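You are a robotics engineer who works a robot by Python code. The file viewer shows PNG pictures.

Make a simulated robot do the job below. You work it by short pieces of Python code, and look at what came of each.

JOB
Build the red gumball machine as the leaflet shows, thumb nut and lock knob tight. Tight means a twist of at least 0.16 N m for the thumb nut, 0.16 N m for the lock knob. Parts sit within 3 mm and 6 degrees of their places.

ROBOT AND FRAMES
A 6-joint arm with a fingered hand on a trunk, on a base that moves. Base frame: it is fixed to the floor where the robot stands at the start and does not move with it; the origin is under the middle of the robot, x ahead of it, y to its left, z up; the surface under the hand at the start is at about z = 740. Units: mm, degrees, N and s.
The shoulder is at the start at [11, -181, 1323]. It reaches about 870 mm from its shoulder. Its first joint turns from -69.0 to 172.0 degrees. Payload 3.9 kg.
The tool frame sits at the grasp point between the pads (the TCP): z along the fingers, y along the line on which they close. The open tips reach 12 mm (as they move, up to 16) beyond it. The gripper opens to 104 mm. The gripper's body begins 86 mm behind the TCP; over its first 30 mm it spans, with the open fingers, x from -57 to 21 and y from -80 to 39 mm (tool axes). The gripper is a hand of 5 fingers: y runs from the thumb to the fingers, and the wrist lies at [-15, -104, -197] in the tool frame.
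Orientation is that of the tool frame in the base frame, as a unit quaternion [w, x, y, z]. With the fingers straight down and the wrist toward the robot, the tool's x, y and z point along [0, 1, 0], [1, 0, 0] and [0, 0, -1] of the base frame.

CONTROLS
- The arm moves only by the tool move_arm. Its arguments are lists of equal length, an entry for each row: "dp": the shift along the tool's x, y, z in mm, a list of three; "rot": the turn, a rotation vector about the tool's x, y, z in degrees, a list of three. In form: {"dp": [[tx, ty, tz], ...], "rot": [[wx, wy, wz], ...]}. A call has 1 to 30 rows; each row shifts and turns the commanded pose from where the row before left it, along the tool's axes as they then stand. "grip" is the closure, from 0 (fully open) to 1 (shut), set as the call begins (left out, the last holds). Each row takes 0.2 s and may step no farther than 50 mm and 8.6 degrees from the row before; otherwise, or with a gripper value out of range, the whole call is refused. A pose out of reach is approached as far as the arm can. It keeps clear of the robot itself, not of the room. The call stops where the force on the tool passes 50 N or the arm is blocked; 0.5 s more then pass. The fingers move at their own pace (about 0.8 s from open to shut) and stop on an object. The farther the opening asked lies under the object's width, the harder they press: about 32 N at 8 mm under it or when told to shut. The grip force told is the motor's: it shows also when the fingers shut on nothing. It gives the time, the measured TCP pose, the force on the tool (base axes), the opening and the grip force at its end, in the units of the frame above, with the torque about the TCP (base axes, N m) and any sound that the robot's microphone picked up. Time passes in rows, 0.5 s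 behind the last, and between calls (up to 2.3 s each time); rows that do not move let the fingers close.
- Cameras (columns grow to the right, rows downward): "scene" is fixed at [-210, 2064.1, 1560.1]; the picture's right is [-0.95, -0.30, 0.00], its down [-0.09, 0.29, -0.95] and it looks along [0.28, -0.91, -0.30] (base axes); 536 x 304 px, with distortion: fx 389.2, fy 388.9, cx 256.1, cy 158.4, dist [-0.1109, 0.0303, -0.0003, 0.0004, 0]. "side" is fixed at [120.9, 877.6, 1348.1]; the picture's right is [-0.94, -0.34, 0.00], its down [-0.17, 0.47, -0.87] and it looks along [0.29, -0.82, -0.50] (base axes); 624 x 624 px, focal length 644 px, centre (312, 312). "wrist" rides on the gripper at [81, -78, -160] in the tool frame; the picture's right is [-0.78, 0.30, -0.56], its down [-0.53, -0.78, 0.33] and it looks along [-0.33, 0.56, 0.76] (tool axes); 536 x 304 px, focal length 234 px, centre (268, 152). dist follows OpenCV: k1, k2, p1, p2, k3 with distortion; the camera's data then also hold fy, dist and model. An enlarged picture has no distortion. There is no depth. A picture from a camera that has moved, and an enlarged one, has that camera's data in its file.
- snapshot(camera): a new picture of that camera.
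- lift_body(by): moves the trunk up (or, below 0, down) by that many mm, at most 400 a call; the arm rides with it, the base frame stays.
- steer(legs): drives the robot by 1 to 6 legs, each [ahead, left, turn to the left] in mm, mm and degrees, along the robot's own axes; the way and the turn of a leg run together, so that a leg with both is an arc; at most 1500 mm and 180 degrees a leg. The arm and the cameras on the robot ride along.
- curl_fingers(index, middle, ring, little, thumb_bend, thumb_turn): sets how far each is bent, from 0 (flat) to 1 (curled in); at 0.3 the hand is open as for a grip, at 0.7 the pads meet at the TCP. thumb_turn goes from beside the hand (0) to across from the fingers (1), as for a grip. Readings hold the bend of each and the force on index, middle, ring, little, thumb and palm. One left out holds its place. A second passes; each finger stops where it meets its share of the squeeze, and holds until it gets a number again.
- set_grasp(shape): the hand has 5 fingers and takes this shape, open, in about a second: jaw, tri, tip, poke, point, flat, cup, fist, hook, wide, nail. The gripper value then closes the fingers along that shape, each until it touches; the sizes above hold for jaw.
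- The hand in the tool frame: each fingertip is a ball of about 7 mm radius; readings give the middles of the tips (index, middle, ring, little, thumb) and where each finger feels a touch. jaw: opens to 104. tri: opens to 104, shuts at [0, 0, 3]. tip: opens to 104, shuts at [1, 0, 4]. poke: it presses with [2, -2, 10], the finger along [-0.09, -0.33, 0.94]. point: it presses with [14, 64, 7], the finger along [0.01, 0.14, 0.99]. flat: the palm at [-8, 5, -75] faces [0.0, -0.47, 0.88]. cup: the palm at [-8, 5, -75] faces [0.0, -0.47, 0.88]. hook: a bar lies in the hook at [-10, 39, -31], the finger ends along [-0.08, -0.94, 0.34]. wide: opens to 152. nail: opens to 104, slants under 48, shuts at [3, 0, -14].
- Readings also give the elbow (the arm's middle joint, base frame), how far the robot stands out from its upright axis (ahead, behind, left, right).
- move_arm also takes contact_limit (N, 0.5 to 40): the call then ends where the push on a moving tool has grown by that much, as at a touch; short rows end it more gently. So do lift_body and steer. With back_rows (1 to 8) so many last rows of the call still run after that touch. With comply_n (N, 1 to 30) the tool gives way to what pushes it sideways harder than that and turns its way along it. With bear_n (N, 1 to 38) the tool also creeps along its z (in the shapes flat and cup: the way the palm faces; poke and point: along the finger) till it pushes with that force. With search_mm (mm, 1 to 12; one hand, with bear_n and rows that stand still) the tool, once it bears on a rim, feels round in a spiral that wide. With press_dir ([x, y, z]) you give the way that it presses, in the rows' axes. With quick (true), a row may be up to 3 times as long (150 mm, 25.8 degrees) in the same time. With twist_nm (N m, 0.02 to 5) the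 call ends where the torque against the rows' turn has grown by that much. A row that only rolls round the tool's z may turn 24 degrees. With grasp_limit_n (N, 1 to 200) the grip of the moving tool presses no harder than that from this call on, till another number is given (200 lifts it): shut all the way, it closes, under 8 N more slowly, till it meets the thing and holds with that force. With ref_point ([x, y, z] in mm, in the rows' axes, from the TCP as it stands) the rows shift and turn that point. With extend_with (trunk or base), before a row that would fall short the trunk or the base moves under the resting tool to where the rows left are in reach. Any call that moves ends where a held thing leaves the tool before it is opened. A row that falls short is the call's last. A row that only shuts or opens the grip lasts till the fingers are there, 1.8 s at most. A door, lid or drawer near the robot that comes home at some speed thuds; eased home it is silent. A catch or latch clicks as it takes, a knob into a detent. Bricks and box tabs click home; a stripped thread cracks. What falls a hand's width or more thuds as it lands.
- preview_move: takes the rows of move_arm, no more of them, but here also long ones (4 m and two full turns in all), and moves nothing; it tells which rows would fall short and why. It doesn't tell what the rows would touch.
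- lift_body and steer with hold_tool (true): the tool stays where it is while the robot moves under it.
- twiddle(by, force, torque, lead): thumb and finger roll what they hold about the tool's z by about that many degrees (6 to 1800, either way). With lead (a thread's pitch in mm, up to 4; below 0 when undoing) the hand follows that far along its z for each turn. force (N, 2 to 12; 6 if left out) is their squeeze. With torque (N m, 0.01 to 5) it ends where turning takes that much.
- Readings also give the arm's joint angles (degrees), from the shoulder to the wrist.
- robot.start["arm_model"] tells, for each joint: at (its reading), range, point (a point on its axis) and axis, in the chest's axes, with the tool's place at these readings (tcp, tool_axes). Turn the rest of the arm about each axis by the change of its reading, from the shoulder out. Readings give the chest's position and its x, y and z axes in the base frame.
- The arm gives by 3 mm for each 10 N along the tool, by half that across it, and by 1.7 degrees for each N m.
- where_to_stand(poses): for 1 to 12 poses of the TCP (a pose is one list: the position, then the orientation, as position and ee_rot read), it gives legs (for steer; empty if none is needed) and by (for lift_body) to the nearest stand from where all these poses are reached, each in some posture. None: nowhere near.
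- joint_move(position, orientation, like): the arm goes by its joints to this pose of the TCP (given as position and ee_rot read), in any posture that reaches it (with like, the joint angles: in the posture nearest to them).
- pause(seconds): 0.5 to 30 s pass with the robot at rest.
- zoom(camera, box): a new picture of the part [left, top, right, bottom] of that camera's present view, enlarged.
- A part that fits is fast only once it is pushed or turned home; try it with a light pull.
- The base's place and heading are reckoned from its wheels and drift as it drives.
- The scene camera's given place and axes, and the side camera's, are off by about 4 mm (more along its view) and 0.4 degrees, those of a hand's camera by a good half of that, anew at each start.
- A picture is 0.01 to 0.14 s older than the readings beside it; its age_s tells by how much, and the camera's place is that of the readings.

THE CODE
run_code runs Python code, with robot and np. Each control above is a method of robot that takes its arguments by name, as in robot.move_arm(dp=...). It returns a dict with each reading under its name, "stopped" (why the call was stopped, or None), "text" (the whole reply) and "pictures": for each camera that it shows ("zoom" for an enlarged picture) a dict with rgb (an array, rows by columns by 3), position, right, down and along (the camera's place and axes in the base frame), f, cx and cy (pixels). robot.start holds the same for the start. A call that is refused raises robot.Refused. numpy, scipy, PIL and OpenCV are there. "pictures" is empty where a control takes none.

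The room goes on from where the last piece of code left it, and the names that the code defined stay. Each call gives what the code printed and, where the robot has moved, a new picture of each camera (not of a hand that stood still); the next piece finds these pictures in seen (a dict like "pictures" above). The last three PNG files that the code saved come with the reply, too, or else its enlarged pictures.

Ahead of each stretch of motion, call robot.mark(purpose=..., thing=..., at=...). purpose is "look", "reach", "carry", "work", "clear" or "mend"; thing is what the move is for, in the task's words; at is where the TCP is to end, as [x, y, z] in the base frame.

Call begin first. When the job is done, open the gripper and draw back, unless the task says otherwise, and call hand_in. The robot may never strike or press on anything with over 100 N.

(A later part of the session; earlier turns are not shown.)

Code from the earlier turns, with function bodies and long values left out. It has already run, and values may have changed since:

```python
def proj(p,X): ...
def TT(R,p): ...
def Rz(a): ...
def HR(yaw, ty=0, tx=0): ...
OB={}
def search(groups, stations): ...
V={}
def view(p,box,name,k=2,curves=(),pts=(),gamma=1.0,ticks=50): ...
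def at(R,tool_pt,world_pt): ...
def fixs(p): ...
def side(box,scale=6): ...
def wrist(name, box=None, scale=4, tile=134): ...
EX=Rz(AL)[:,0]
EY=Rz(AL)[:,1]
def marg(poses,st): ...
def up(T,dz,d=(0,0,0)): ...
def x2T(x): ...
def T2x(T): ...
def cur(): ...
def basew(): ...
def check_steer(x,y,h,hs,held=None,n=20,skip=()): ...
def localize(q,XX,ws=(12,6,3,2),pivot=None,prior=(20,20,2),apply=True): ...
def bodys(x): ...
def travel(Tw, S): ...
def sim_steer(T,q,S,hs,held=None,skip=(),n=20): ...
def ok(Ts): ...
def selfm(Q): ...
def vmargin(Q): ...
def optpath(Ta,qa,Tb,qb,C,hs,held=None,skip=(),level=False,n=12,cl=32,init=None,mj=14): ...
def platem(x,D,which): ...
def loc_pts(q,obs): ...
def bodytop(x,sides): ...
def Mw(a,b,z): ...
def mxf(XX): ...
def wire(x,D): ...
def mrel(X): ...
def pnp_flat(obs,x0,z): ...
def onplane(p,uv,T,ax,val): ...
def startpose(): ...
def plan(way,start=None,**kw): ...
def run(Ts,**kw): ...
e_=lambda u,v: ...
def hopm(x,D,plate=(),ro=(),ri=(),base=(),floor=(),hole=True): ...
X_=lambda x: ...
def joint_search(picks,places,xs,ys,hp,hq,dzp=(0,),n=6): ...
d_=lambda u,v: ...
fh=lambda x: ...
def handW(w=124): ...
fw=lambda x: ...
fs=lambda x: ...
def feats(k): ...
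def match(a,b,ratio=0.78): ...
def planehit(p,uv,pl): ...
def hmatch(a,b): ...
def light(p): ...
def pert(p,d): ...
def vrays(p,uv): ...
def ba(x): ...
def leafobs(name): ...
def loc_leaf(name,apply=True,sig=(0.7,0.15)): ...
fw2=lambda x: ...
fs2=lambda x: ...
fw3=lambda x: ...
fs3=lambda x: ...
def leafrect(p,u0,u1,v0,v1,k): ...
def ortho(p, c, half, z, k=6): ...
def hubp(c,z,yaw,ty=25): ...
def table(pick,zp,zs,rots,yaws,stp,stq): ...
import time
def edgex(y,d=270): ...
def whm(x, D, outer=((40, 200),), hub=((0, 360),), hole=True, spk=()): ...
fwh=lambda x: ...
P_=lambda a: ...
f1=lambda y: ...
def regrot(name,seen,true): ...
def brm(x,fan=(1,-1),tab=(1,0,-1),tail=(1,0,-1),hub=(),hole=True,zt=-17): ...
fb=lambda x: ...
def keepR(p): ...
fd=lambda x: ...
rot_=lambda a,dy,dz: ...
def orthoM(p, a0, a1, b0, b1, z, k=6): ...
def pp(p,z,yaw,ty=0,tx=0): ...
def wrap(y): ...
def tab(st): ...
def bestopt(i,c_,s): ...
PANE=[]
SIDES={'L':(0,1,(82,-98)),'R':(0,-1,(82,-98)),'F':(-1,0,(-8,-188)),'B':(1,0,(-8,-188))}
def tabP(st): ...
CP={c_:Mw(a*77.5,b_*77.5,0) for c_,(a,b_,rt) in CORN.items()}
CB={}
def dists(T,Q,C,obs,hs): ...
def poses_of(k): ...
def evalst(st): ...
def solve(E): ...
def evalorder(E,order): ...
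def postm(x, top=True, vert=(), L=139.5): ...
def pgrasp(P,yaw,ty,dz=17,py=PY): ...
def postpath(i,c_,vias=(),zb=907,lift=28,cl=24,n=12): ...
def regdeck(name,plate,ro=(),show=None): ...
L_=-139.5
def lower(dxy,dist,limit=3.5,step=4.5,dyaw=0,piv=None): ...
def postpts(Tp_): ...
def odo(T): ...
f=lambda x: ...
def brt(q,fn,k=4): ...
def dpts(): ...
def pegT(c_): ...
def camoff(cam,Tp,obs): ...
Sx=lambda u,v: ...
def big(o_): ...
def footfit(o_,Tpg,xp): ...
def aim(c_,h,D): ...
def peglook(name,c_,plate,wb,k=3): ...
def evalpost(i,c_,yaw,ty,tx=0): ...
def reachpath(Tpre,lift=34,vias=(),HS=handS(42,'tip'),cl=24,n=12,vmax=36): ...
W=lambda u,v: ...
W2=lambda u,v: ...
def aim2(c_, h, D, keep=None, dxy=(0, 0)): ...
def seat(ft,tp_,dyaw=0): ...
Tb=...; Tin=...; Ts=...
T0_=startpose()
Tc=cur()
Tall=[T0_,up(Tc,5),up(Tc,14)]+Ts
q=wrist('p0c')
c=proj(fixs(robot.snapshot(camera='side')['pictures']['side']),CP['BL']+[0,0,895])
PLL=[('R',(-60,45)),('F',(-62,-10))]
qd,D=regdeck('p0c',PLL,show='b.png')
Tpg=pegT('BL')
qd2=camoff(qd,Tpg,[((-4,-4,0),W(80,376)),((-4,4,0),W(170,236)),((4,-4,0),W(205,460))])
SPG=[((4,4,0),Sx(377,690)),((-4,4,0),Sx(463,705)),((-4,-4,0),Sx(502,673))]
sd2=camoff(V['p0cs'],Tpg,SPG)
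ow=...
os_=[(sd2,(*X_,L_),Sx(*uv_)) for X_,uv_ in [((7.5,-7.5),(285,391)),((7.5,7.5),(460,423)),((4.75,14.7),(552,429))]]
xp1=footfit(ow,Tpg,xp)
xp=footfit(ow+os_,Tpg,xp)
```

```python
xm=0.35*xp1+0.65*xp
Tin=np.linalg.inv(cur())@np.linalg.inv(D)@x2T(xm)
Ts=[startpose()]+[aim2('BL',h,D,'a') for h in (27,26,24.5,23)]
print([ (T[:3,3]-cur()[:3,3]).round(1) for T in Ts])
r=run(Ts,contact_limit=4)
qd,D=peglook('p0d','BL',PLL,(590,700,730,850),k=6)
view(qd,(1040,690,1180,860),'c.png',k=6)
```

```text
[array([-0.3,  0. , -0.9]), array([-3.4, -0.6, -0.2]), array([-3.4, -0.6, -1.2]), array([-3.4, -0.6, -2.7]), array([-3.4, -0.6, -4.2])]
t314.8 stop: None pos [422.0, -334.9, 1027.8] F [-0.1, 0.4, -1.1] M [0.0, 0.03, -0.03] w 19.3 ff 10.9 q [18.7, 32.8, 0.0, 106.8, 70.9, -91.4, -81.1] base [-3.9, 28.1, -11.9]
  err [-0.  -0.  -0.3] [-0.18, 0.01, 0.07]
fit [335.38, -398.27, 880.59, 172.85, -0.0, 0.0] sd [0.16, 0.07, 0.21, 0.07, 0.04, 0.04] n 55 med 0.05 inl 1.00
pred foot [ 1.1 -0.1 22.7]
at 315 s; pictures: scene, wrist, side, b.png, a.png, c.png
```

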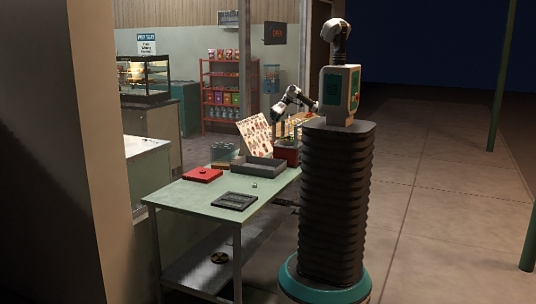

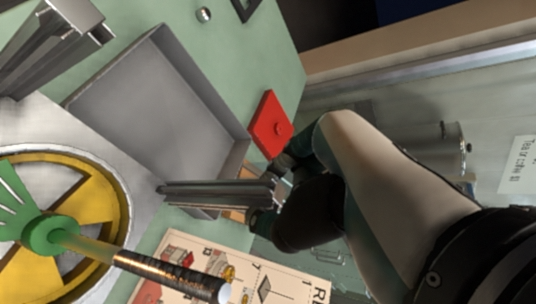

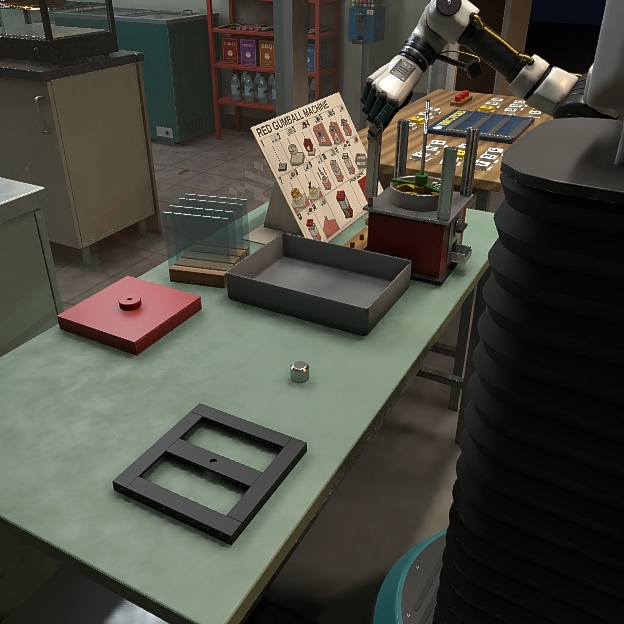

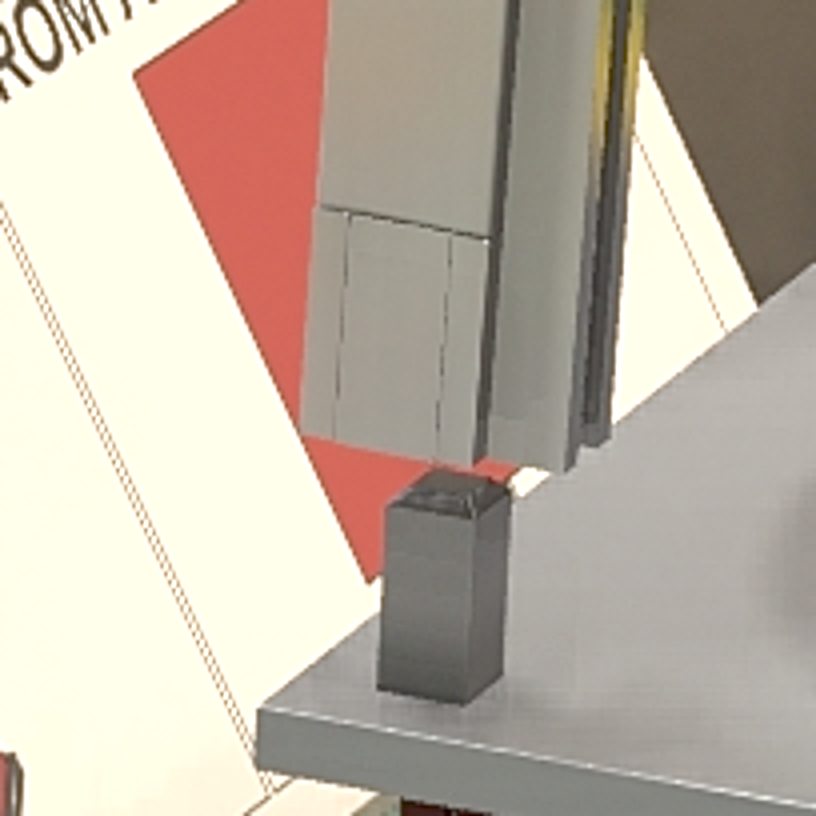

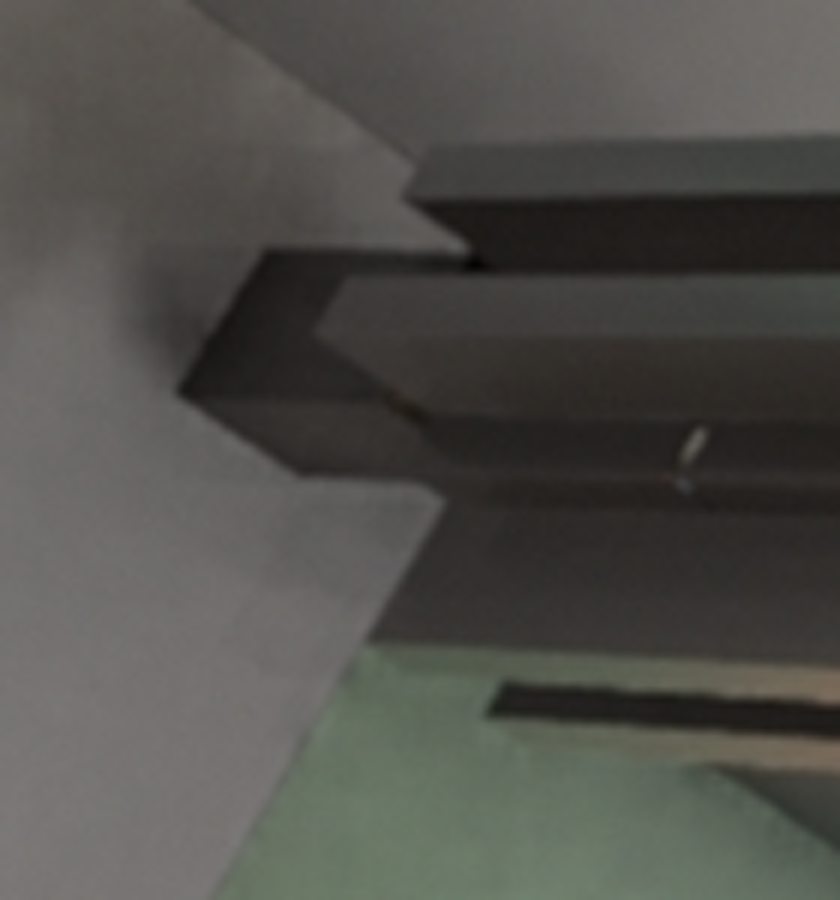

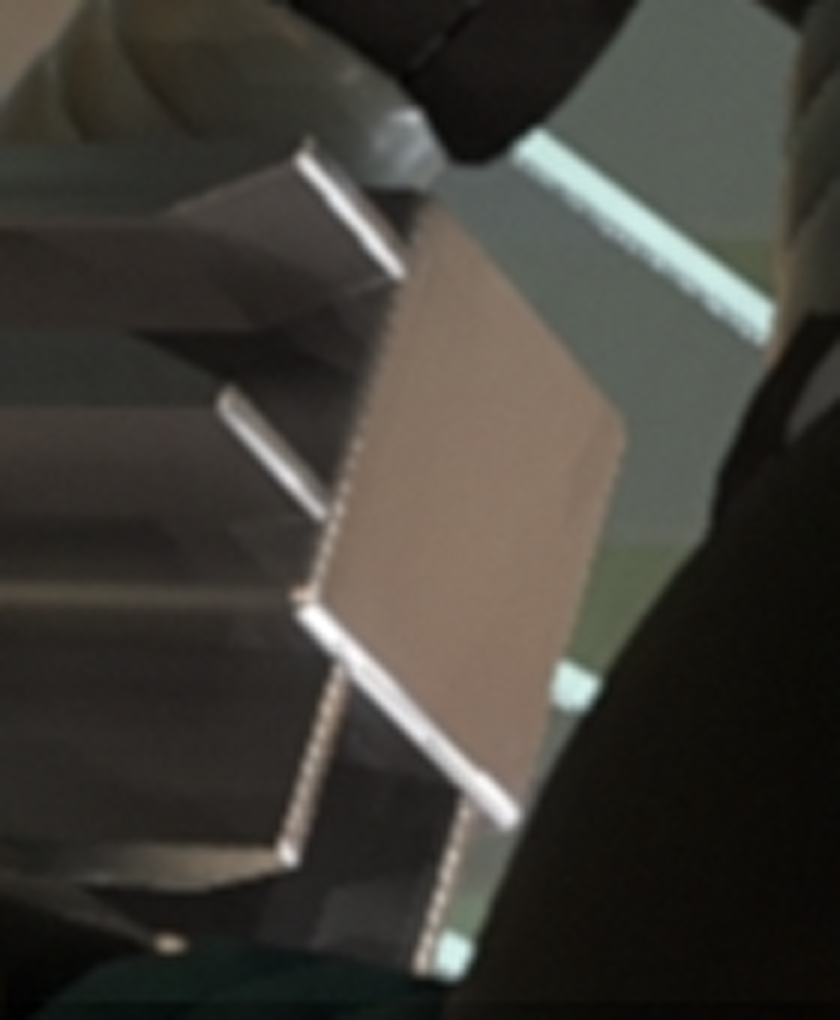

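```python
qd2=camoff(qd,Tpg,[((-4,-4,0),W(176,391)),((-4,4,0),W(266,250)),((4,-4,0),W(301,474))])
sd2=camoff(V['p0ds'],Tpg,SPG)
ow=[(qd2,(*X_,L_),W(*uv_)) for X_,uv_ in [((4.75,14.7),(433,144)),((2,14.7),(402,198)),((-2,14.7),(346,275)),((-4.75,14.7),(312,333)),((-14.7,4.75),(363,642)),((-14.7,-2),(483,716))]]
ow+=[(qd2,(*X_,0),W2(*uv_)) for X_,uv_ in [((7.5,7.5),(428,190)),((7.5,-7.5),(630,428)),((-7.5,-7.5),(518,826)),((-7.5,7.5),(303,602)),((4.75,14.7),(310,138)),((-4.75,14.7),(216,403)),((-14.7,4.75),(286,859))]]
os_=[(sd2,(*X_,L_),Sx(*uv_)) for X_,uv_ in [((7.5,-7.5),(299,434)),((7.5,7.5),(474,467)),((4.75,14.7),(566,473))]]
xp1=footfit(ow,Tpg,xp);xp=footfit(ow+os_,Tpg,xp)
```

```text
off [[0.0, -0.1], [-0.0, 0.5], [-0.1, -0.1]]
off [[5.1, -2.5], [4.8, -2.7], [5.1, -3.3]]
pnp [422.16, -329.76, 1044.07, 81.7, -0.2, -1.76] 1.3
foot [ 1.9 -0.7 24. ] top [ -2.5  -0.8 163.5]
[[-0.6, 0.8], [-0.8, 0.4], [0.6, 0.4], [0.7, -0.4], [0.6, -0.4], [-0.6, -0.7], [0.5, -1.0], [0.6, -0.4], [0.1, 1.2], [-0.4, 0.1], [-0.6, 1.0], [0.8, 0.3], [-0.7, -1.3]]
pnp [424.13, -329.01, 1042.74, 81.81, -0.38, -1.26] 2.0
foot [ 2.5 -0.2 22.7] top [ -0.6   0.2 162.1]
[[-0.8, 0.9], [-1.0, 0.5], [0.5, 0.4], [0.7, -0.4], [0.5, -0.7], [-0.8, -1.2], [0.1, -0.3], [-0.7, -0.4], [-0.6, 0.4], [-0.2, -0.1], [-0.4, 1.8], [1.4, 0.6], [-0.3, -2.0], [-0.2, -0.8], [-0.1, -0.3], [-0.7, -1.0]]
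at 315 s; pictures: none, as the robot has not moved
```

```python
xm=0.3*xp1+0.7*xp
Tin=np.linalg.inv(cur())@np.linalg.inv(D)@x2T(xm)
ft=np.array([2.7,-0.3,23.0]);tp_=np.array([-0.5,0,0])
def seat(ft,tp_,dyaw=0):
    Tc=cur();T1=at(Rz(dyaw)@Tc[:3,:3],Tin[:3,3],(Tc@Tin)[:3,3]);T2=T1.copy();T1[:3,3]+=-ft[0]*EX-ft[1]*EY;T2[:3,3]+=-tp_[0]*EX-tp_[1]*EY
    h=ft[2];Ts=[startpose()]+[up(T1,z-h) for z in (h,h-0.7,21,19,17,14.5)]+[up(T2,z-h) for z in (10,6,2,-1.5)]
    r=run(Ts,contact_limit=5.5);print('went down',Tc[2,3]-cur()[2,3],'of',h,r['finger forces']);return r
r=seat(ft,tp_);qd,D=peglook('p0e','BL',PLL,(560,680,760,880),k=4)
```

```text
t317.2 stop: None pos [422.0, -333.1, 1004.9] F [-0.5, -0.4, 0.3] M [0.01, 0.01, -0.01] w 19.4 ff 10.8 q [17.3, 31.2, 0.0, 104.7, 69.1, -90.1, -84.0] base [-3.9, 28.1, -11.9]
  err [-0.2  1.3  2.4] [-0.01, 0.03, -0.05]
went down 22.122075565955697 of 23.0 [10.0, 0.0, 0.1, 0.0, 10.7, 0.1]
fit [335.63, -397.38, 880.59, 172.79, -0.01, 0.0] sd [0.18, 0.08, 0.21, 0.08, 0.04, 0.04] n 55 med 0.16 inl 1.00
pred foot [2.2 0.  1. ]
at 317 s; pictures: scene, wrist, side, b.png, a.png
```

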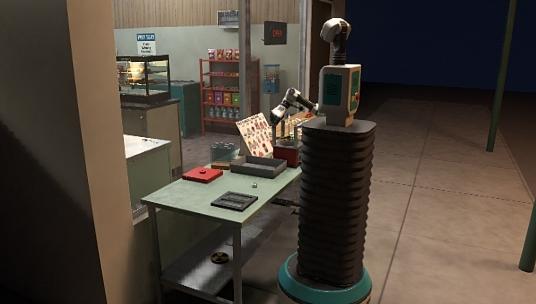

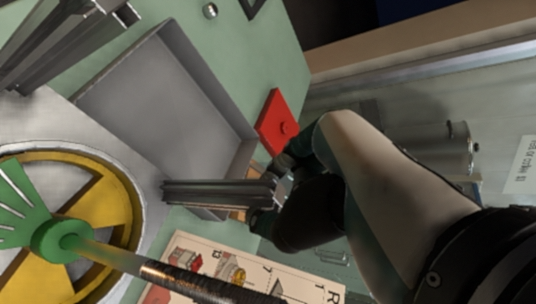

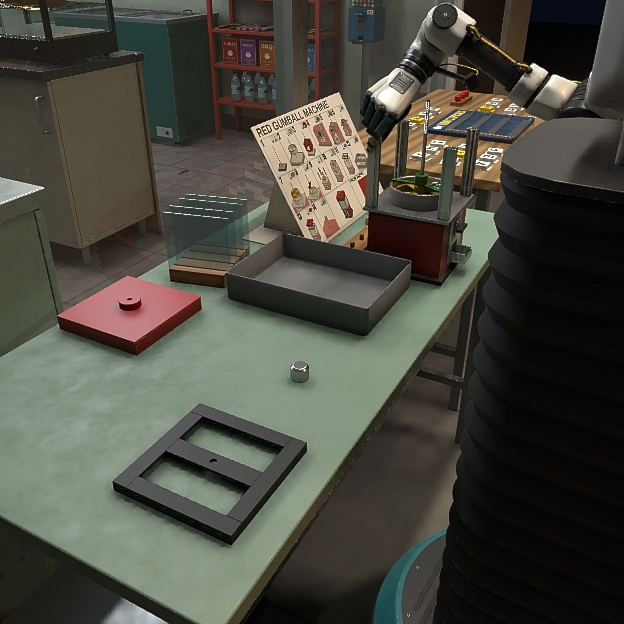

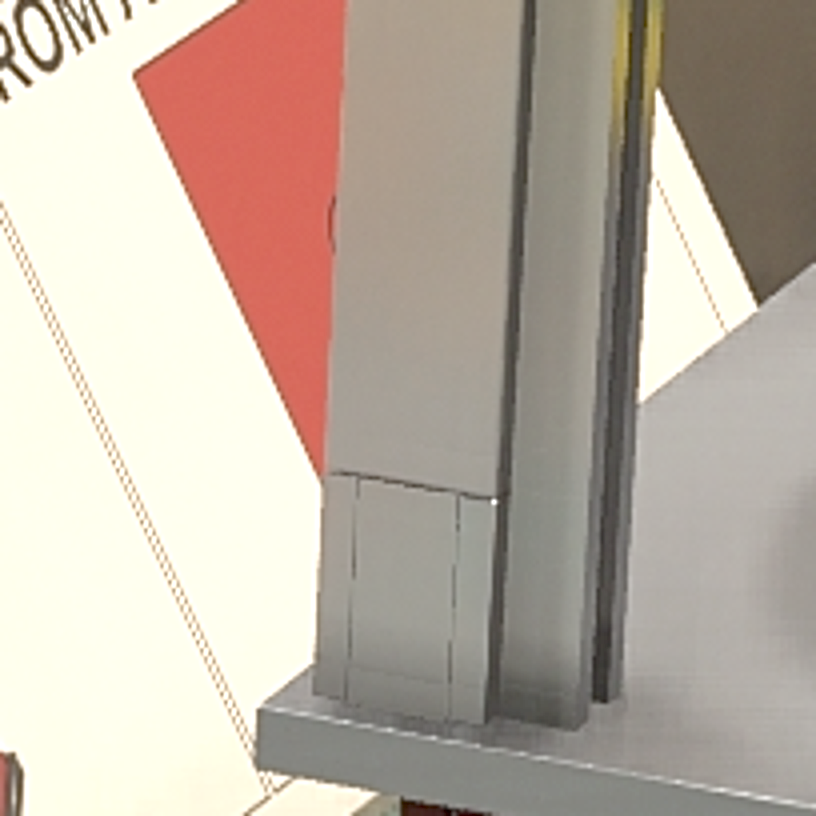

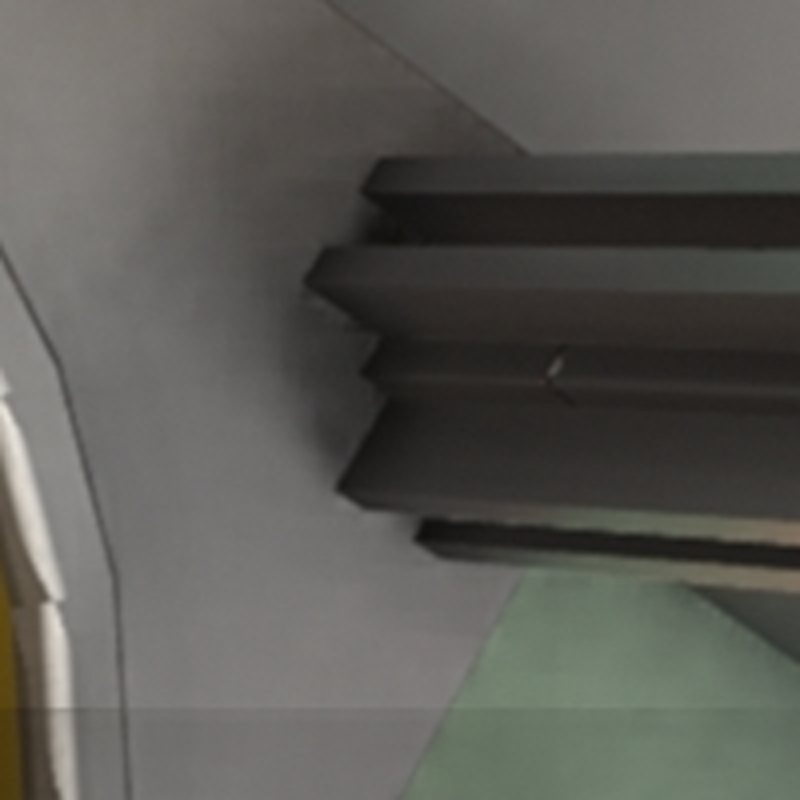

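```python
TYS=[-60,-45,-30,-15,0,15,30,45,60]
def pane_groups(TYS):
    G={}
    for yw in (95,-85):
        G['p',yw]=[[pp(PANE[i][0],z,yw,t) for i,z in ((0,872),(3,872),(1,1000))] for t in TYS]
    for s_,(a,b_,yws) in SIDES.items():
        for yw in yws: G[s_,yw]=[[pp(Mw(a*78,b_*78,0),z,yw,t) for z in (1006,1152)] for t in TYS]
    return G
G=pane_groups(TYS)
sts=[]
for y in range(-700,201,100):
    for h in range(-60,121,20):
        for back in (0,60,120,200):
            x=edgex(y,272)-back;sts.append((x,y,h))
t0=time.time();print(len(sts))
MP={k:[] for k in G}
for i in range(0,len(sts),40):
    M=search(G,sts[i:i+40])
    for k in M: MP[k].append(M[k])
    if time.time()-t0>200: print('cut',i);break
MP={k:np.vstack(v) for k,v in MP.items()};print(time.time()-t0)
pk=np.maximum(MP['p',95],MP['p',-85])
SC={s_:np.minimum(pk,np.maximum(MP[s_,yws[0]],MP[s_,yws[1]])) for s_,(a,b_,yws) in SIDES.items()}
tot=np.minimum.reduce([v.max(1) for v in SC.values()])
for i in np.argsort(-tot)[:15]: print(np.round(sts[i]),{s_:(round(v[i].max()),TYS[v[i].argmax()]) for s_,v in SC.items()})
```

```text
400
57.6830940246582
[-101. -200.  120.] {'L': (-58, 60), 'R': (-71, 60), 'F': (-58, 60), 'B': (-49, 60)}
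[ -87. -100.  120.] {'L': (-49, 45), 'R': (-70, 45), 'F': (-72, 45), 'B': (-45, 45)}
[ -55. -300.  120.] {'L': (-71, -60), 'R': (-73, -60), 'F': (-61, -60), 'B': (-56, -60)}
[ -27. -100.  120.] {'L': (-70, 45), 'R': (-80, 45), 'F': (-73, 45), 'B': (-52, 45)}
[-13.   0. 120.] {'L': (-79, 45), 'R': (-80, 30), 'F': (-67, 45), 'B': (-81, 45)}
[ 15. 200.  20.] {'L': (-99, -60), 'R': (-99, -60), 'F': (-99, -60), 'B': (-26, 45)}
[-45. 200.  20.] {'L': (-99, -60), 'R': (-99, -60), 'F': (-99, -60), 'B': (-99, -60)}
[-105.  200.   20.] {'L': (-99, -60), 'R': (-99, -60), 'F': (-99, -60), 'B': (-99, -60)}
[-185.  200.   20.] {'L': (-99, -60), 'R': (-99, -60), 'F': (-99, -60), 'B': (-99, -60)}
[ 15. 200.  40.] {'L': (-99, -60), 'R': (-99, -60), 'F': (-99, -60), 'B': (-99, -60)}
[-45. 200.  40.] {'L': (-99, -60), 'R': (-99, -60), 'F': (-99, -60), 'B': (-99, -60)}
[-105.  200.   40.] {'L': (-99, -60), 'R': (-99, -60), 'F': (-99, -60), 'B': (-99, -60)}
[-185.  200.   40.] {'L': (-99, -60), 'R': (-99, -60), 'F': (-99, -60), 'B': (-99, -60)}
[ 15. 200. -20.] {'L': (-99, -60), 'R': (-99, -60), 'F': (-99, -60), 'B': (-99, -60)}
[-45. 200. -20.] {'L': (-99, -60), 'R': (-99, -60), 'F': (-99, -60), 'B': (-99, -60)}
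at 317 s; pictures: none, as the robot has not moved
```

```python
S_=np.array(sts)
for yw in (95,-85):
    print('pick',yw)
    for j,t in enumerate(TYS):
        m=MP['p',yw][:,j];o=np.argsort(-m)[:5];print(' ty',t,'n>10:',(m>10).sum(),[(S_[i].round().astype(int).tolist(),round(m[i])) for i in o if m[i]>3])
for s_,(a,b_,yws) in SIDES.items():
  for yw in yws:
    print(s_,yw)
    for j,t in enumerate(TYS):
        m=MP[s_,yw][:,j];o=np.argsort(-m)[:4]
        if m.max()>5: print(' ty',t,'n>10:',(m>10).sum(),[(S_[i].round().astype(int).tolist(),round(m[i])) for i in o if m[i]>3])
```

```text
pick 95
 ty -60 n>10: 3 [([-41, -200, 40], 18), ([-27, -100, 40], 14), ([-55, -300, 40], 13), ([-69, -400, 60], 4)]
 ty -45 n>10: 3 [([-41, -200, 40], 30), ([-27, -100, 40], 29), ([-55, -300, 60], 15)]
 ty -30 n>10: 1 [([-55, -300, 60], 25)]
 ty -15 n>10: 0 []
 ty 0 n>10: 0 []
 ty 15 n>10: 0 []
 ty 30 n>10: 0 []
 ty 45 n>10: 0 []
 ty 60 n>10: 0 []
pick -85
 ty -60 n>10: 0 []
 ty -45 n>10: 0 []
 ty -30 n>10: 0 []
 ty -15 n>10: 0 []
 ty 0 n>10: 1 [([-13, 0, 60], 12)]
 ty 15 n>10: 2 [([1, 100, 40], 15), ([-13, 0, 40], 12), ([-27, -100, 60], 9)]
 ty 30 n>10: 4 [([1, 100, 40], 29), ([-13, 0, 40], 25), ([-27, -100, 60], 16), ([-41, -200, 60], 12), ([-27, -100, 40], 6)]
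 ty 45 n>10: 4 [([-13, 0, 40], 20), ([1, 100, 40], 17), ([-27, -100, 40], 14), ([-87, -100, 60], 10), ([-41, -200, 60], 9)]
 ty 60 n>10: 0 []
L 82
 ty -60 n>10: 35 [([-311, -700, 80], 42), ([-119, 100, -20], 38), ([-105, 200, -20], 35), ([-231, -700, 80], 35)]
 ty -45 n>10: 31 [([-311, -700, 80], 38), ([-213, 0, 0], 35), ([-297, -600, 60], 33), ([-311, -700, 60], 30)]
 ty -30 n>10: 28 [([-311, -700, 60], 34), ([-311, -700, 80], 33), ([-133, 0, 0], 27), ([-231, -700, 60], 26)]
 ty -15 n>10: 20 [([-311, -700, 60], 30), ([-231, -700, 80], 29), ([-311, -700, 80], 28), ([-227, -100, 20], 24)]
 ty 0 n>10: 23 [([-311, -700, 80], 27), ([-283, -500, 60], 23), ([-111, -700, 80], 23), ([-255, -300, 40], 23)]
 ty 15 n>10: 21 [([-311, -700, 80], 26), ([-283, -500, 60], 24), ([-231, -700, 80], 20), ([-231, -700, 60], 18)]
 ty 30 n>10: 15 [([-97, -600, 60], 22), ([-231, -700, 80], 21), ([-157, -600, 60], 20), ([-175, -300, 40], 20)]
 ty 45 n>10: 15 [([-97, -600, 60], 28), ([-69, -400, 40], 23), ([-203, -500, 60], 23), ([-157, -600, 60], 22)]
 ty 60 n>10: 11 [([-97, -600, 60], 31), ([-157, -600, 60], 22), ([-111, -700, 60], 22), ([-171, -700, 80], 21)]
L -98
 ty 0 n>10: 0 [([-105, 200, -20], 10), ([-185, 200, 0], 7), ([-119, 100, -20], 4)]
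 ty 15 n>10: 3 [([-185, 200, -20], 20), ([-105, 200, -20], 14), ([-199, 100, -20], 10), ([-185, 200, 0], 10)]
 ty 30 n>10: 6 [([-185, 200, -20], 22), ([-105, 200, -20], 21), ([-185, 200, 0], 16), ([-45, 200, -20], 15)]
 ty 45 n>10: 10 [([-185, 200, 0], 28), ([-105, 200, -20], 27), ([-45, 200, -20], 27), ([-105, 200, 0], 25)]
 ty 60 n>10: 10 [([-199, 100, 0], 34), ([-185, 200, 0], 33), ([-105, 200, -20], 29), ([-45, 200, -20], 28)]
R 82
 ty -60 n>10: 32 [([-133, 0, -20], 40), ([-213, 0, -20], 34), ([-227, -100, -20], 34), ([-147, -100, -20], 32)]
 ty -45 n>10: 30 [([-227, -100, 0], 35), ([-241, -200, 0], 31), ([-73, 0, -20], 30), ([-311, -700, 60], 29)]
 ty -30 n>10: 18 [([-311, -700, 60], 26), ([-255, -300, 20], 24), ([-161, -200, 0], 24), ([-311, -700, 40], 22)]
 ty -15 n>10: 12 [([-283, -500, 40], 25), ([-311, -700, 60], 23), ([-255, -300, 20], 21), ([-101, -200, 0], 18)]
 ty 0 n>10: 11 [([-175, -300, 20], 24), ([-231, -700, 60], 22), ([-311, -700, 60], 21), ([-203, -500, 40], 21)]
 ty 15 n>10: 11 [([-171, -700, 60], 27), ([-231, -700, 60], 25), ([-203, -500, 40], 23), ([-311, -700, 60], 18)]
 ty 30 n>10: 8 [([-171, -700, 60], 27), ([-231, -700, 60], 24), ([-111, -700, 60], 23), ([-143, -500, 40], 21)]
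 ty 45 n>10: 8 [([-171, -700, 60], 28), ([-111, -700, 60], 22), ([-143, -500, 40], 21), ([-231, -700, 60], 20)]
 ty 60 n>10: 7 [([-171, -700, 60], 27), ([-111, -700, 60], 25), ([-83, -500, 40], 22), ([-97, -600, 40], 16)]
R -98
 ty -15 n>10: 2 [([1, 100, -40], 12), ([15, 200, -20], 11), ([-59, 100, -20], 6), ([-133, 0, -20], 5)]
 ty 0 n>10: 8 [([-45, 200, -20], 18), ([-119, 100, -20], 15), ([15, 200, -40], 14), ([-199, 100, 0], 13)]
 ty 15 n>10: 14 [([15, 200, -40], 26), ([-105, 200, -20], 24), ([-185, 200, 0], 23), ([-45, 200, -20], 20)]
 ty 30 n>10: 18 [([-105, 200, -20], 34), ([-185, 200, 0], 33), ([15, 200, -40], 29), ([-199, 100, -20], 28)]
 ty 45 n>10: 25 [([-45, 200, -20], 42), ([-105, 200, -20], 41), ([-119, 100, -20], 35), ([-199, 100, 0], 33)]
 ty 60 n>10: 29 [([-213, 0, 0], 36), ([-59, 100, -20], 33), ([-119, 100, -20], 32), ([-199, 100, 0], 31)]
F -8
 ty -60 n>10: 9 [([-185, 200, 0], 35), ([-105, 200, -20], 32), ([-199, 100, 0], 31), ([-45, 200, -20], 29)]
 ty -45 n>10: 13 [([-185, 200, 0], 31), ([-185, 200, -20], 30), ([-105, 200, -20], 30), ([-45, 200, -20], 26)]
 ty -30 n>10: 11 [([-185, 200, -20], 30), ([-105, 200, -20], 22), ([-199, 100, -20], 22), ([-45, 200, -20], 22)]
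 ty -15 n>10: 9 [([-45, 200, -20], 25), ([-185, 200, -20], 25), ([-199, 100, 0], 22), ([-105, 200, -40], 22)]
 ty 0 n>10: 14 [([-45, 200, -20], 29), ([-185, 200, -20], 23), ([-105, 200, -40], 20), ([-105, 200, -20], 20)]
 ty 15 n>10: 15 [([-59, 100, -20], 29), ([-45, 200, -20], 27), ([-213, 0, 0], 24), ([-185, 200, -20], 23)]
 ty 30 n>10: 19 [([-45, 200, -20], 26), ([-59, 100, -20], 25), ([-119, 100, -20], 24), ([-227, -100, 0], 23)]
 ty 45 n>10: 26 [([-133, 0, -20], 31), ([-311, -700, 60], 30), ([-119, 100, -20], 28), ([-73, 0, -20], 27)]
 ty 60 n>10: 29 [([-133, 0, -20], 39), ([-213, 0, -20], 31), ([-227, -100, -20], 31), ([-147, -100, -20], 30)]
F -188
 ty -60 n>10: 16 [([-231, -700, 60], 34), ([-311, -700, 60], 29), ([-203, -500, 40], 27), ([-171, -700, 60], 23)]
 ty -45 n>10: 9 [([-171, -700, 60], 26), ([-231, -700, 60], 24), ([-203, -500, 40], 20), ([-269, -400, 40], 19)]
 ty -30 n>10: 4 [([-217, -600, 60], 24), ([-157, -600, 60], 19), ([-189, -400, 40], 14), ([-297, -600, 60], 10)]
 ty -15 n>10: 0 [([-283, -500, 60], 10), ([-231, -700, 80], 7), ([-311, -700, 80], 7), ([-129, -400, 40], 5)]
 ty 0 n>10: 0 [([-143, -500, 60], 9), ([-83, -500, 60], 9), ([-111, -700, 80], 6)]
 ty 15 n>10: 0 [([-97, -600, 80], 6), ([-157, -600, 80], 3)]
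B -8
 ty -60 n>10: 33 [([-105, 200, 0], 43), ([-45, 200, 0], 39), ([-119, 100, 0], 37), ([-199, 100, 20], 33)]
 ty -45 n>10: 30 [([-105, 200, 0], 38), ([15, 200, -20], 35), ([-45, 200, 0], 34), ([-45, 200, -20], 31)]
 ty -30 n>10: 30 [([-199, 100, 0], 35), ([-45, 200, -20], 34), ([-105, 200, 0], 34), ([-213, 0, 0], 31)]
 ty -15 n>10: 29 [([-199, 100, 0], 33), ([-105, 200, 0], 32), ([-45, 200, -20], 29), ([-213, 0, 0], 27)]
 ty 0 n>10: 36 [([-105, 200, 0], 31), ([-199, 100, 0], 29), ([-119, 100, -20], 28), ([-45, 200, -20], 27)]
 ty 15 n>10: 40 [([-119, 100, 0], 30), ([-73, 0, 0], 27), ([-213, 0, 0], 27), ([-297, -600, 40], 27)]
 ty 30 n>10: 48 [([-241, -200, 20], 36), ([-133, 0, 0], 34), ([-311, -700, 60], 33), ([-297, -600, 60], 32)]
 ty 45 n>10: 49 [([-255, -300, 20], 43), ([-283, -500, 40], 41), ([-147, -100, 0], 40), ([-311, -700, 60], 39)]
 ty 60 n>10: 45 [([-161, -200, 0], 42), ([-147, -100, 0], 41), ([-241, -200, 0], 40), ([-269, -400, 20], 37)]
B -188
 ty -60 n>10: 10 [([-111, -700, 60], 29), ([-171, -700, 60], 27), ([-83, -500, 40], 25), ([-97, -600, 40], 20)]
 ty -45 n>10: 6 [([-111, -700, 60], 24), ([-83, -500, 40], 17), ([-129, -400, 40], 17), ([-217, -600, 60], 17)]
 ty -30 n>10: 3 [([-97, -600, 60], 18), ([-69, -400, 40], 15), ([-157, -600, 60], 11), ([-231, -700, 80], 10)]
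 ty -15 n>10: 0 [([-171, -700, 80], 9), ([-143, -500, 60], 8)]
at 317 s; pictures: none, as the robot has not moved
```

```python
TYS=[-60,-45,-30,-15,0,15,30,45,60]
DZ=[-145,-260]
G={}
for yw in (95,-85):
    for dz in DZ: G['p',yw,dz]=[[pp(PANE[i][0],872-dz,yw,t) for i in (0,3)] for t in TYS]
for s_,(a,b_,yws) in SIDES.items():
    for yw in yws: G[s_,yw]=[[pp(Mw(a*78,b_*78,0),1154,yw,t)] for t in TYS]
sts=[]
for y in range(-500,251,75):
    for h in range(-40,71,10):
        for back in (0,50,100):
            x=edgex(y,272)-back;sts.append((x,y,h))
t0=time.time();print(len(sts))
MP={k:[] for k in G}
for i in range(0,len(sts),40):
    M=search(G,sts[i:i+40])
    for k in M: MP[k].append(M[k])
MP={k:np.vstack(v) for k,v in MP.items()};print(time.time()-t0)
pk=np.maximum.reduce([v for k,v in MP.items() if k[0]=='p'])
SC={s_:np.minimum(pk,np.maximum(MP[s_,yws[0]],MP[s_,yws[1]])) for s_,(a,b_,yws) in SIDES.items()}
tot=np.minimum.reduce([v.max(1) for v in SC.values()])
for i in np.argsort(-tot)[:15]: print(np.round(sts[i]),{s_:(round(v[i].max()),TYS[v[i].argmax()]) for s_,v in SC.items()})
for s_,v in SC.items():
    print(s_,[(np.round(sts[i]).astype(int).tolist(),round(v[i].max()),TYS[v[i].argmax()]) for i in np.argsort(-v.max(1))[:6]])
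```

```text
396
50.14905333518982
[ -80. -125.   20.] {'L': (-2, 45), 'R': (-6, 45), 'F': (-4, -45), 'B': (17, -60)}
[-20. -50.  10.] {'L': (5, 30), 'R': (1, 30), 'F': (-9, -45), 'B': (22, -60)}
[ -30. -125.    0.] {'L': (-13, -60), 'R': (-12, 60), 'F': (4, -60), 'B': (-12, 60)}
[-9. 25. 10.] {'L': (6, 30), 'R': (-13, 30), 'F': (-9, -60), 'B': (15, -60)}
[  1. 100. -20.] {'L': (-14, 60), 'R': (-14, 60), 'F': (-14, 60), 'B': (-14, 60)}
[ -30. -125.   20.] {'L': (13, 45), 'R': (-7, 60), 'F': (-15, -30), 'B': (16, -60)}
[ -72. -425.   70.] {'L': (-8, 60), 'R': (-15, 60), 'F': (-6, 45), 'B': (-16, 45)}
[ -41. -200.   40.] {'L': (-16, 30), 'R': (-15, 60), 'F': (-15, 45), 'B': (-8, -60)}
[-70. -50.  20.] {'L': (2, 60), 'R': (-17, 45), 'F': (-1, -60), 'B': (11, -60)}
[-101. -275.   50.] {'L': (-7, 45), 'R': (-18, 60), 'F': (-7, -60), 'B': (-11, -45)}
[-20. -50.  20.] {'L': (-1, 60), 'R': (-18, 60), 'F': (-9, -60), 'B': (6, -60)}
[-9. 25.  0.] {'L': (2, 45), 'R': (-19, -60), 'F': (-1, -60), 'B': (25, -60)}
[ -62. -350.   60.] {'L': (-9, 45), 'R': (-7, 60), 'F': (-2, 45), 'B': (-21, -45)}
[ -51. -275.   50.] {'L': (-21, 30), 'R': (-12, 60), 'F': (-8, 45), 'B': (-11, 30)}
[-112. -350.   60.] {'L': (-1, 60), 'R': (-21, 60), 'F': (-10, -60), 'B': (-13, -45)}
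L [([-30, -125, 20], 13, 45), ([-41, -200, 30], 12, 60), ([-49, 100, 0], 8, 60), ([-80, -125, 30], 8, 60), ([12, 175, -10], 7, 45), ([-9, 25, 10], 6, 30)]
R [([-20, -50, 10], 1, 30), ([-41, -200, 20], -1, 60), ([-91, -200, 30], -2, 60), ([12, 175, -20], -3, 60), ([-30, -125, 10], -5, 60), ([1, 100, 10], -5, 15)]
F [([-51, -275, 10], 10, -60), ([-62, -350, 20], 9, -60), ([22, 250, -10], 9, 60), ([-91, -200, 10], 9, -60), ([-41, -200, 0], 6, -60), ([-72, -425, 30], 5, -60)]
B [([-9, 25, 0], 25, -60), ([-20, -50, 10], 22, -60), ([-70, -50, 10], 19, -60), ([-80, -125, 20], 17, -60), ([-62, -350, 30], 17, -45), ([-30, -125, 20], 16, -60)]
at 317 s; pictures: none, as the robot has not moved
```

```python
S_=np.array(sts)
cost=np.hypot(S_[:,None,0]-S_[None,:,0],S_[:,None,1]-S_[None,:,1])+5*np.abs(S_[:,None,2]-S_[None,:,2])
def pairs(MG=14):
    for s_,(a,b_,yws) in SIDES.items():
        res=[]
        for yq in yws:
            for yp in (95,-85):
                for j,t in enumerate(TYS):
                    mp=np.maximum(*[MP['p',yp,dz][:,j] for dz in DZ]);mq=MP[s_,yq][:,j]
                    c=np.where((mp[:,None]>=MG)&(mq[None]>=MG),cost,1e9);i,k=np.unravel_index(c.argmin(),c.shape)
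                    if c[i,k]<1e8: res.append((round(c[i,k]),yp,yq,t,S_[i].round().astype(int).tolist(),[round(MP['p',yp,dz][i,j]) for dz in DZ],S_[k].round().astype(int).tolist(),round(mq[k])))
        print(s_)
        for r_ in sorted(res)[:9]: print('  ',r_)
pairs()
```

```text
L
   (50, -85, -98, 60, [-49, 100, 0], [-99, 15], [-49, 100, -10], 15)
   (50, -85, 82, 45, [-41, -200, 30], [5, 19], [-91, -200, 30], 16)
   (50, -85, 82, 60, [-51, -275, 40], [-6, 21], [-51, -275, 30], 16)
   (100, -85, -98, 45, [-59, 25, 10], [-4, 20], [-109, 25, 0], 19)
   (100, -85, 82, 30, [-41, -200, 40], [12, 17], [-41, -200, 20], 17)
   (134, 95, 82, -45, [-72, -425, 50], [22, 36], [-183, -500, 50], 16)
   (150, -85, 82, 15, [-30, -125, 40], [15, 9], [-30, -125, 10], 14)
   (150, 95, 82, -60, [-9, 25, 0], [-99, 25], [-9, 25, -30], 15)
   (200, -85, -98, 30, [22, 250, 10], [8, 25], [22, 250, -30], 18)
R
   (50, -85, -98, 60, [22, 250, -10], [-99, 15], [22, 250, -20], 21)
   (100, -85, -98, 45, [-59, 25, 10], [-4, 20], [-59, 25, -10], 19)
   (135, -85, -98, 30, [1, 100, 0], [-12, 14], [-38, 175, -10], 25)
   (150, -85, -98, 15, [12, 175, 20], [12, 18], [12, 175, -10], 15)
   (150, 95, 82, -60, [-80, -125, 10], [-99, 20], [-80, -125, -20], 17)
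   (150, 95, 82, -45, [-30, -125, 10], [17, 25], [-80, -125, -10], 15)
   (166, -85, 82, 45, [-41, -200, 30], [5, 19], [-112, -350, 30], 15)
   (200, 95, 82, -30, [-41, -200, 20], [-99, 18], [-141, -200, 0], 19)
   (201, -85, 82, 60, [-51, -275, 40], [-6, 21], [-72, -425, 30], 16)
F
   (50, 95, -188, -60, [-51, -275, 20], [20, 20], [-51, -275, 10], 17)
   (96, 95, -188, -45, [-62, -350, 30], [-99, 24], [-122, -425, 30], 14)
   (100, -85, -8, 45, [22, 250, 0], [1, 25], [22, 250, -20], 14)
   (100, -85, -8, 60, [-49, 100, 0], [-99, 15], [-49, 100, -20], 24)
   (100, 95, -8, -60, [-9, 25, 0], [-99, 25], [-109, 25, 0], 17)
   (134, 95, -188, -30, [-62, -350, 40], [-99, 18], [-172, -425, 40], 20)
   (150, -85, -8, 30, [1, 100, 0], [-12, 14], [1, 100, -30], 26)
   (217, 95, -8, -45, [-9, 25, 10], [-99, 26], [-99, 100, -10], 17)
   (250, -85, -8, 15, [-9, 25, 20], [12, 19], [-59, 25, -20], 17)
B
   (0, -85, -8, 60, [-49, 100, 0], [-99, 15], [-49, 100, 0], 16)
   (0, 95, -188, -45, [-62, -350, 30], [-99, 24], [-62, -350, 30], 17)
   (0, 95, -8, -60, [-101, -275, 30], [17, 33], [-101, -275, 30], 14)
   (50, -85, -8, 30, [1, 100, 0], [-12, 14], [1, 100, -10], 25)
   (50, -85, -8, 45, [1, 100, 0], [16, 15], [1, 100, -10], 25)
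   (50, 95, -188, -60, [-83, -500, 50], [-99, 20], [-83, -500, 40], 25)
   (50, 95, -8, -45, [-30, -125, 10], [17, 25], [-80, -125, 10], 18)
   (100, 95, -188, -30, [-83, -500, 70], [-99, 18], [-83, -500, 50], 16)
   (135, 95, -8, -30, [-20, -50, 20], [-99, 25], [-59, 25, 10], 16)
at 317 s; pictures: none, as the robot has not moved
```

```python
TYS=[25,30,35,40,45]
HH=list(range(-45,41,5))
G={'p':[[pp(PANE[i][0],z+147,-85,t) for i,z in ((0,872),(3,872),(0,905))] for t in TYS]}
for s_,yw in (('L',-98),('R',-98),('F',-8),('B',-8)):
    a,b_,_=SIDES[s_];G[s_]=[[pp(Mw(a*78,b_*78,0),1154,yw,t)] for t in TYS]
t0=time.time()
for y in (50,100,150,200,250):
  for back in (0,40):
    x=edgex(y,272)-back;M=search(G,[(x,y,h) for h in HH])
    for j,t in enumerate(TYS):
        s=''
        for k in M:
            m=M[k][:,j];g=[HH[i] for i in range(len(HH)) if m[i]>=12]
            s+=' %s:%3d@%3d[%s]'%(k,m.max(),HH[m.argmax()],('%d..%d'%(g[0],g[-1]) if g else ''))
        if min(M[k][:,j].max() for k in M)>=6: print(round(x),y,t,s)
print(time.time()-t0)
```

```text
-6 50 40  p: 34@ 25[5..40] L:  6@ -5[] R: 23@-30[-35..-15] F: 31@-30[-35..-25] B: 31@-15[-45..-10]
-46 50 35  p: 33@ 30[20..40] L:  7@ -5[] R: 19@-25[-30..-15] F: 31@-25[-35..-20] B: 31@-10[-45..-5]
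-46 50 40  p: 36@ 30[15..40] L: 12@ -5[-5..-5] R: 23@-25[-30..-10] F: 34@-25[-35..-20] B: 33@-10[-40..-5]
-46 50 45  p: 40@ 30[15..40] L: 12@ -5[-5..-5] R: 28@-25[-30..-10] F: 33@-25[-35..-20] B: 35@-10[-40..-5]
1 100 35  p: 34@ 20[5..40] L:  9@-15[] R: 24@-35[-40..-15] F: 26@-30[-35..-25] B: 27@-15[-40..-10]
1 100 40  p: 38@ 20[0..35] L: 13@-15[-15..-15] R: 25@-35[-40..-15] F: 27@-30[-35..-25] B: 28@-15[-40..-10]
1 100 45  p: 38@ 20[0..35] L: 11@-15[] R: 30@-30[-40..-20] F: 27@-30[-40..-25] B: 28@-15[-35..-10]
-39 100 25  p: 26@ 30[25..40] L:  6@-15[] R: 19@-30[-40..-20] F: 26@-25[-30..-20] B: 27@-10[-40..-5]
-39 100 30  p: 31@ 30[20..40] L:  9@-15[] R: 22@-30[-40..-10] F: 28@-25[-30..-20] B: 28@-10[-35..-5]
-39 100 35  p: 33@ 30[20..40] L: 13@-15[-15..-15] R: 25@-30[-40..-10] F: 30@-25[-35..-20] B: 29@-10[-35..-5]
-39 100 40  p: 36@ 30[15..40] L: 14@-15[-15..-10] R: 28@-30[-40..-10] F: 30@-25[-35..-20] B: 30@-10[-30..-5]
-39 100 45  p: 40@ 30[15..40] L: 15@-10[-15..-10] R: 30@-25[-40..-15] F: 31@-25[-35..-20] B: 30@-10[-30..-5]
8 150 25  p: 29@ 20[10..35] L:  9@-25[] R: 22@-40[-45..-15] F: 21@-30[-35..-25] B: 26@-10[-40..-10]
8 150 30  p: 31@ 20[10..35] L: 12@-25[-25..-25] R: 24@-35[-45..-15] F: 22@-30[-35..-25] B: 26@-10[-35..-10]
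8 150 35  p: 35@ 20[5..35] L: 15@-25[-25..-25] R: 28@-35[-45..-15] F: 22@-25[-35..-25] B: 26@-10[-30..-10]
8 150 40  p: 38@ 20[5..35] L: 16@-20[-25..-20] R: 31@-35[-45..-20] F: 23@-25[-35..-25] B: 27@-10[-30..-5]
8 150 45  p: 42@ 20[0..35] L: 16@-20[-25..-15] R: 35@-35[-45..-20] F: 24@-25[-35..-25] B: 27@-10[-25..-5]
-32 150 25  p: 26@ 35[25..40] L: 13@-25[-25..-25] R: 25@-35[-45..-10] F: 25@-25[-30..-20] B: 26@-10[-30..-5]
-32 150 30  p: 31@ 30[20..40] L: 12@-20[-20..-20] R: 26@-35[-45..-10] F: 25@-25[-35..-20] B: 26@-10[-25..-5]
-32 150 35  p: 35@ 30[20..40] L: 15@-20[-20..-20] R: 28@-30[-45..-15] F: 25@-25[-35..-20] B: 25@-10[-25..-5]
-32 150 40  p: 38@ 30[15..40] L: 20@-20[-20..-15] R: 32@-30[-45..-15] F: 25@-25[-35..-20] B: 25@-10[-20..-5]
-32 150 45  p: 39@ 30[15..40] L: 24@-20[-20..-10] R: 37@-30[-45..-15] F: 24@-25[-35..-20] B: 26@ -5[-15..0]
15 200 25  p: 28@ 20[15..35] L: 13@-30[-30..-30] R: 28@-40[-45..-15] F: 25@-25[-35..-25] B: 26@-10[-25..-5]
15 200 30  p: 33@ 20[10..35] L: 16@-30[-30..-25] R: 29@-35[-45..-15] F: 26@-25[-35..-25] B: 25@-10[-20..-5]
15 200 35  p: 36@ 20[5..30] L: 19@-30[-30..-20] R: 32@-35[-45..-20] F: 24@-25[-30..-25] B: 23@-10[-20..-5]
15 200 40  p: 40@ 20[5..30] L: 22@-30[-30..-15] R: 36@-35[-45..-20] F: 22@-25[-30..-20] B: 21@-10[-15..-5]
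15 200 45  p: 43@ 20[5..30] L: 23@-30[-30..-15] R: 41@-35[-45..-20] F: 19@-25[-30..-20] B: 22@ -5[-10..-5]
-25 200 25  p: 29@ 35[30..35] L: 16@-30[-30..-25] R: 30@-35[-45..-10] F: 21@-20[-45..-20] B: 26@ -5[-15..0]
-25 200 30  p: 28@ 35[25..35] L: 17@-30[-30..-20] R: 31@-35[-45..-10] F: 22@-20[-45..-20] B: 26@ -5[-15..0]
-25 200 35  p: 33@ 30[20..35] L: 19@-25[-30..-15] R: 33@-30[-45..-15] F: 24@-20[-45..-20] B: 24@ -5[-10..0]
-25 200 40  p: 34@ 30[15..35] L: 23@-25[-30..-10] R: 37@-30[-45..-15] F: 25@-20[-30..-20] B: 20@  0[-5..0]
-25 200 45  p: 34@ 30[15..35] L: 27@-25[-30..-10] R: 41@-30[-45..-15] F: 23@-20[-40..-15] B: 13@  0[0..0]
22 250 25  p: 30@ 25[20..30] L: 18@-35[-40..-30] R: 33@-35[-45..-15] F: 19@-25[-45..-20] B: 22@ -5[-10..-5]
22 250 30  p: 33@ 25[15..30] L: 21@-35[-40..-15] R: 35@-35[-45..-15] F: 18@-20[-30..-20] B: 18@ -5[-5..0]
22 250 35  p: 33@ 25[10..30] L: 23@-35[-40..-15] R: 38@-35[-45..-20] F: 21@-20[-25..-20] B: 11@  0[]
-18 250 25  p: 21@ 35[35..35] L: 19@-30[-40..-25] R: 34@-35[-45..-10] F: 23@-20[-40..-15] B: 20@  0[0..0]
-18 250 30  p: 24@ 35[30..35] L: 21@-30[-40..-10] R: 37@-30[-45..-10] F: 20@-20[-35..-15] B: 12@  5[5..5]
6.473661661148071
at 317 s; pictures: none, as the robot has not moved
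```

```python
OB['pBL']=CB['BL']
for k in ('peg0','peg1','peg2','peg3'): OB.pop(k,None)
PTY=33;SP0=(12,185,13)
b0=basew();print(b0)
stl=[tuple(b0+(np.array(SP0)-b0)*t) for t in np.linspace(0,1,6)]
for x in (520,580,640,700):
  for y in (-260,-320,-380):
    for z in (1052,):
        print(x,y,z,[marg([pp([x,y],z,yw,PTY)],stl).round().tolist() for yw in (-85,-60)])
```

```text
[ -6.   27.8 -11.6]
520 -260 1052 [[-22.0, 2.0, 25.0, 25.0, 24.0, -99.0], [-3.0, 24.0, 33.0, 30.0, 13.0, -99.0]]
520 -320 1052 [[2.0, 23.0, 30.0, 29.0, 33.0, -99.0], [22.0, 36.0, 37.0, 35.0, -99.0, -99.0]]
520 -380 1052 [[22.0, 34.0, 33.0, 35.0, 17.0, -99.0], [33.0, 42.0, 43.0, 24.0, -99.0, -99.0]]
580 -260 1052 [[-11.0, 9.0, 24.0, 31.0, 29.0, 31.0], [3.0, 22.0, 35.0, 40.0, 41.0, -99.0]]
580 -320 1052 [[8.0, 22.0, 34.0, 34.0, 34.0, 27.0], [20.0, 32.0, 43.0, 46.0, 30.0, -99.0]]
580 -380 1052 [[20.0, 31.0, 39.0, 39.0, 39.0, 18.0], [29.0, 40.0, 48.0, 41.0, 24.0, -99.0]]
640 -260 1052 [[0.0, 15.0, 24.0, 34.0, 35.0, 35.0], [10.0, 22.0, 32.0, 44.0, 47.0, 35.0]]
640 -320 1052 [[13.0, 22.0, 31.0, 41.0, 40.0, 41.0], [19.0, 29.0, 40.0, 49.0, 44.0, 28.0]]
640 -380 1052 [[20.0, 28.0, 38.0, 46.0, 46.0, 36.0], [26.0, 36.0, 46.0, 51.0, 39.0, 26.0]]
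700 -260 1052 [[6.0, 16.0, 24.0, 33.0, 42.0, 43.0], [13.0, 21.0, 30.0, 40.0, 49.0, 45.0]]
700 -320 1052 [[3.0, 15.0, 24.0, 30.0, 35.0, 39.0], [19.0, 27.0, 34.0, 38.0, 41.0, 41.0]]
700 -380 1052 [[-17.0, 6.0, 15.0, 20.0, 24.0, 27.0], [9.0, 17.0, 22.0, 26.0, 27.0, 27.0]]
at 317 s; pictures: none, as the robot has not moved
```

```python
TX=pp([630,-320],1060,-80,PTY)
Ta,way,Ts=reachpath(TX,lift=38,vias=[TT(HR(0,0),Mw(170,100,1075))],n=14,cl=30)
print([round(np.degrees(np.arctan2(T[1,1],T[0,1]))) for T in Ts])
print(marg([TX],stl).round())
```

```text
rows 24 ikerr 0.0 margin 14 maxstep 10 min|q6| 69 qend [ 41.  -9.  67. -35. -69.  84.] [(7.6, 'h:pBL', 0), (23.0, 'h:rod', 0), (63.2, 'a:pFL', 12), (67.2, 'h:leaflet', 24), (82.2, 'h:brushp', 0), (83.6, 'h:dring', 0)]
[25. 24. 23. 23. 24. 24. 24. 25. 25. 26. 27. 28. 30. 31. 30. 28. 26. 25. 23. 21. 19. 18. 16. 15. 14.]
[[76.0, 75.0, 1005.0], [78.0, 75.0, 1023.0], [87.0, 74.0, 1048.0], [97.0, 73.0, 1055.0], [107.0, 73.0, 1058.0], [117.0, 73.0, 1061.0], [126.0, 74.0, 1063.0], [135.0, 76.0, 1064.0], [144.0, 77.0, 1064.0], [153.0, 79.0, 1065.0], [162.0, 81.0, 1065.0], [171.0, 84.0, 1065.0], [180.0, 86.0, 1065.0], [189.0, 88.0, 1065.0], [198.0, 91.0, 1065.0], [207.0, 93.0, 1064.0], [216.0, 96.0, 1064.0], [225.0, 98.0, 1064.0], [234.0, 101.0, 1064.0], [242.0, 103.0, 1064.0], [251.0, 106.0, 1064.0], [259.0, 108.0, 1063.0], [267.0, 111.0, 1063.0], [275.0, 113.0, 1063.0], [278.0, 114.0, 1063.0]]
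[82, 81, 75, 68, 60, 53, 46, 39, 32, 24, 17, 10, 3, -5, -12, -19, -26, -34, -41, -48, -55, -62, -69, -77, -80]
[14. 23. 33. 40. 40. 36.]
at 317 s; pictures: none, as the robot has not moved
```

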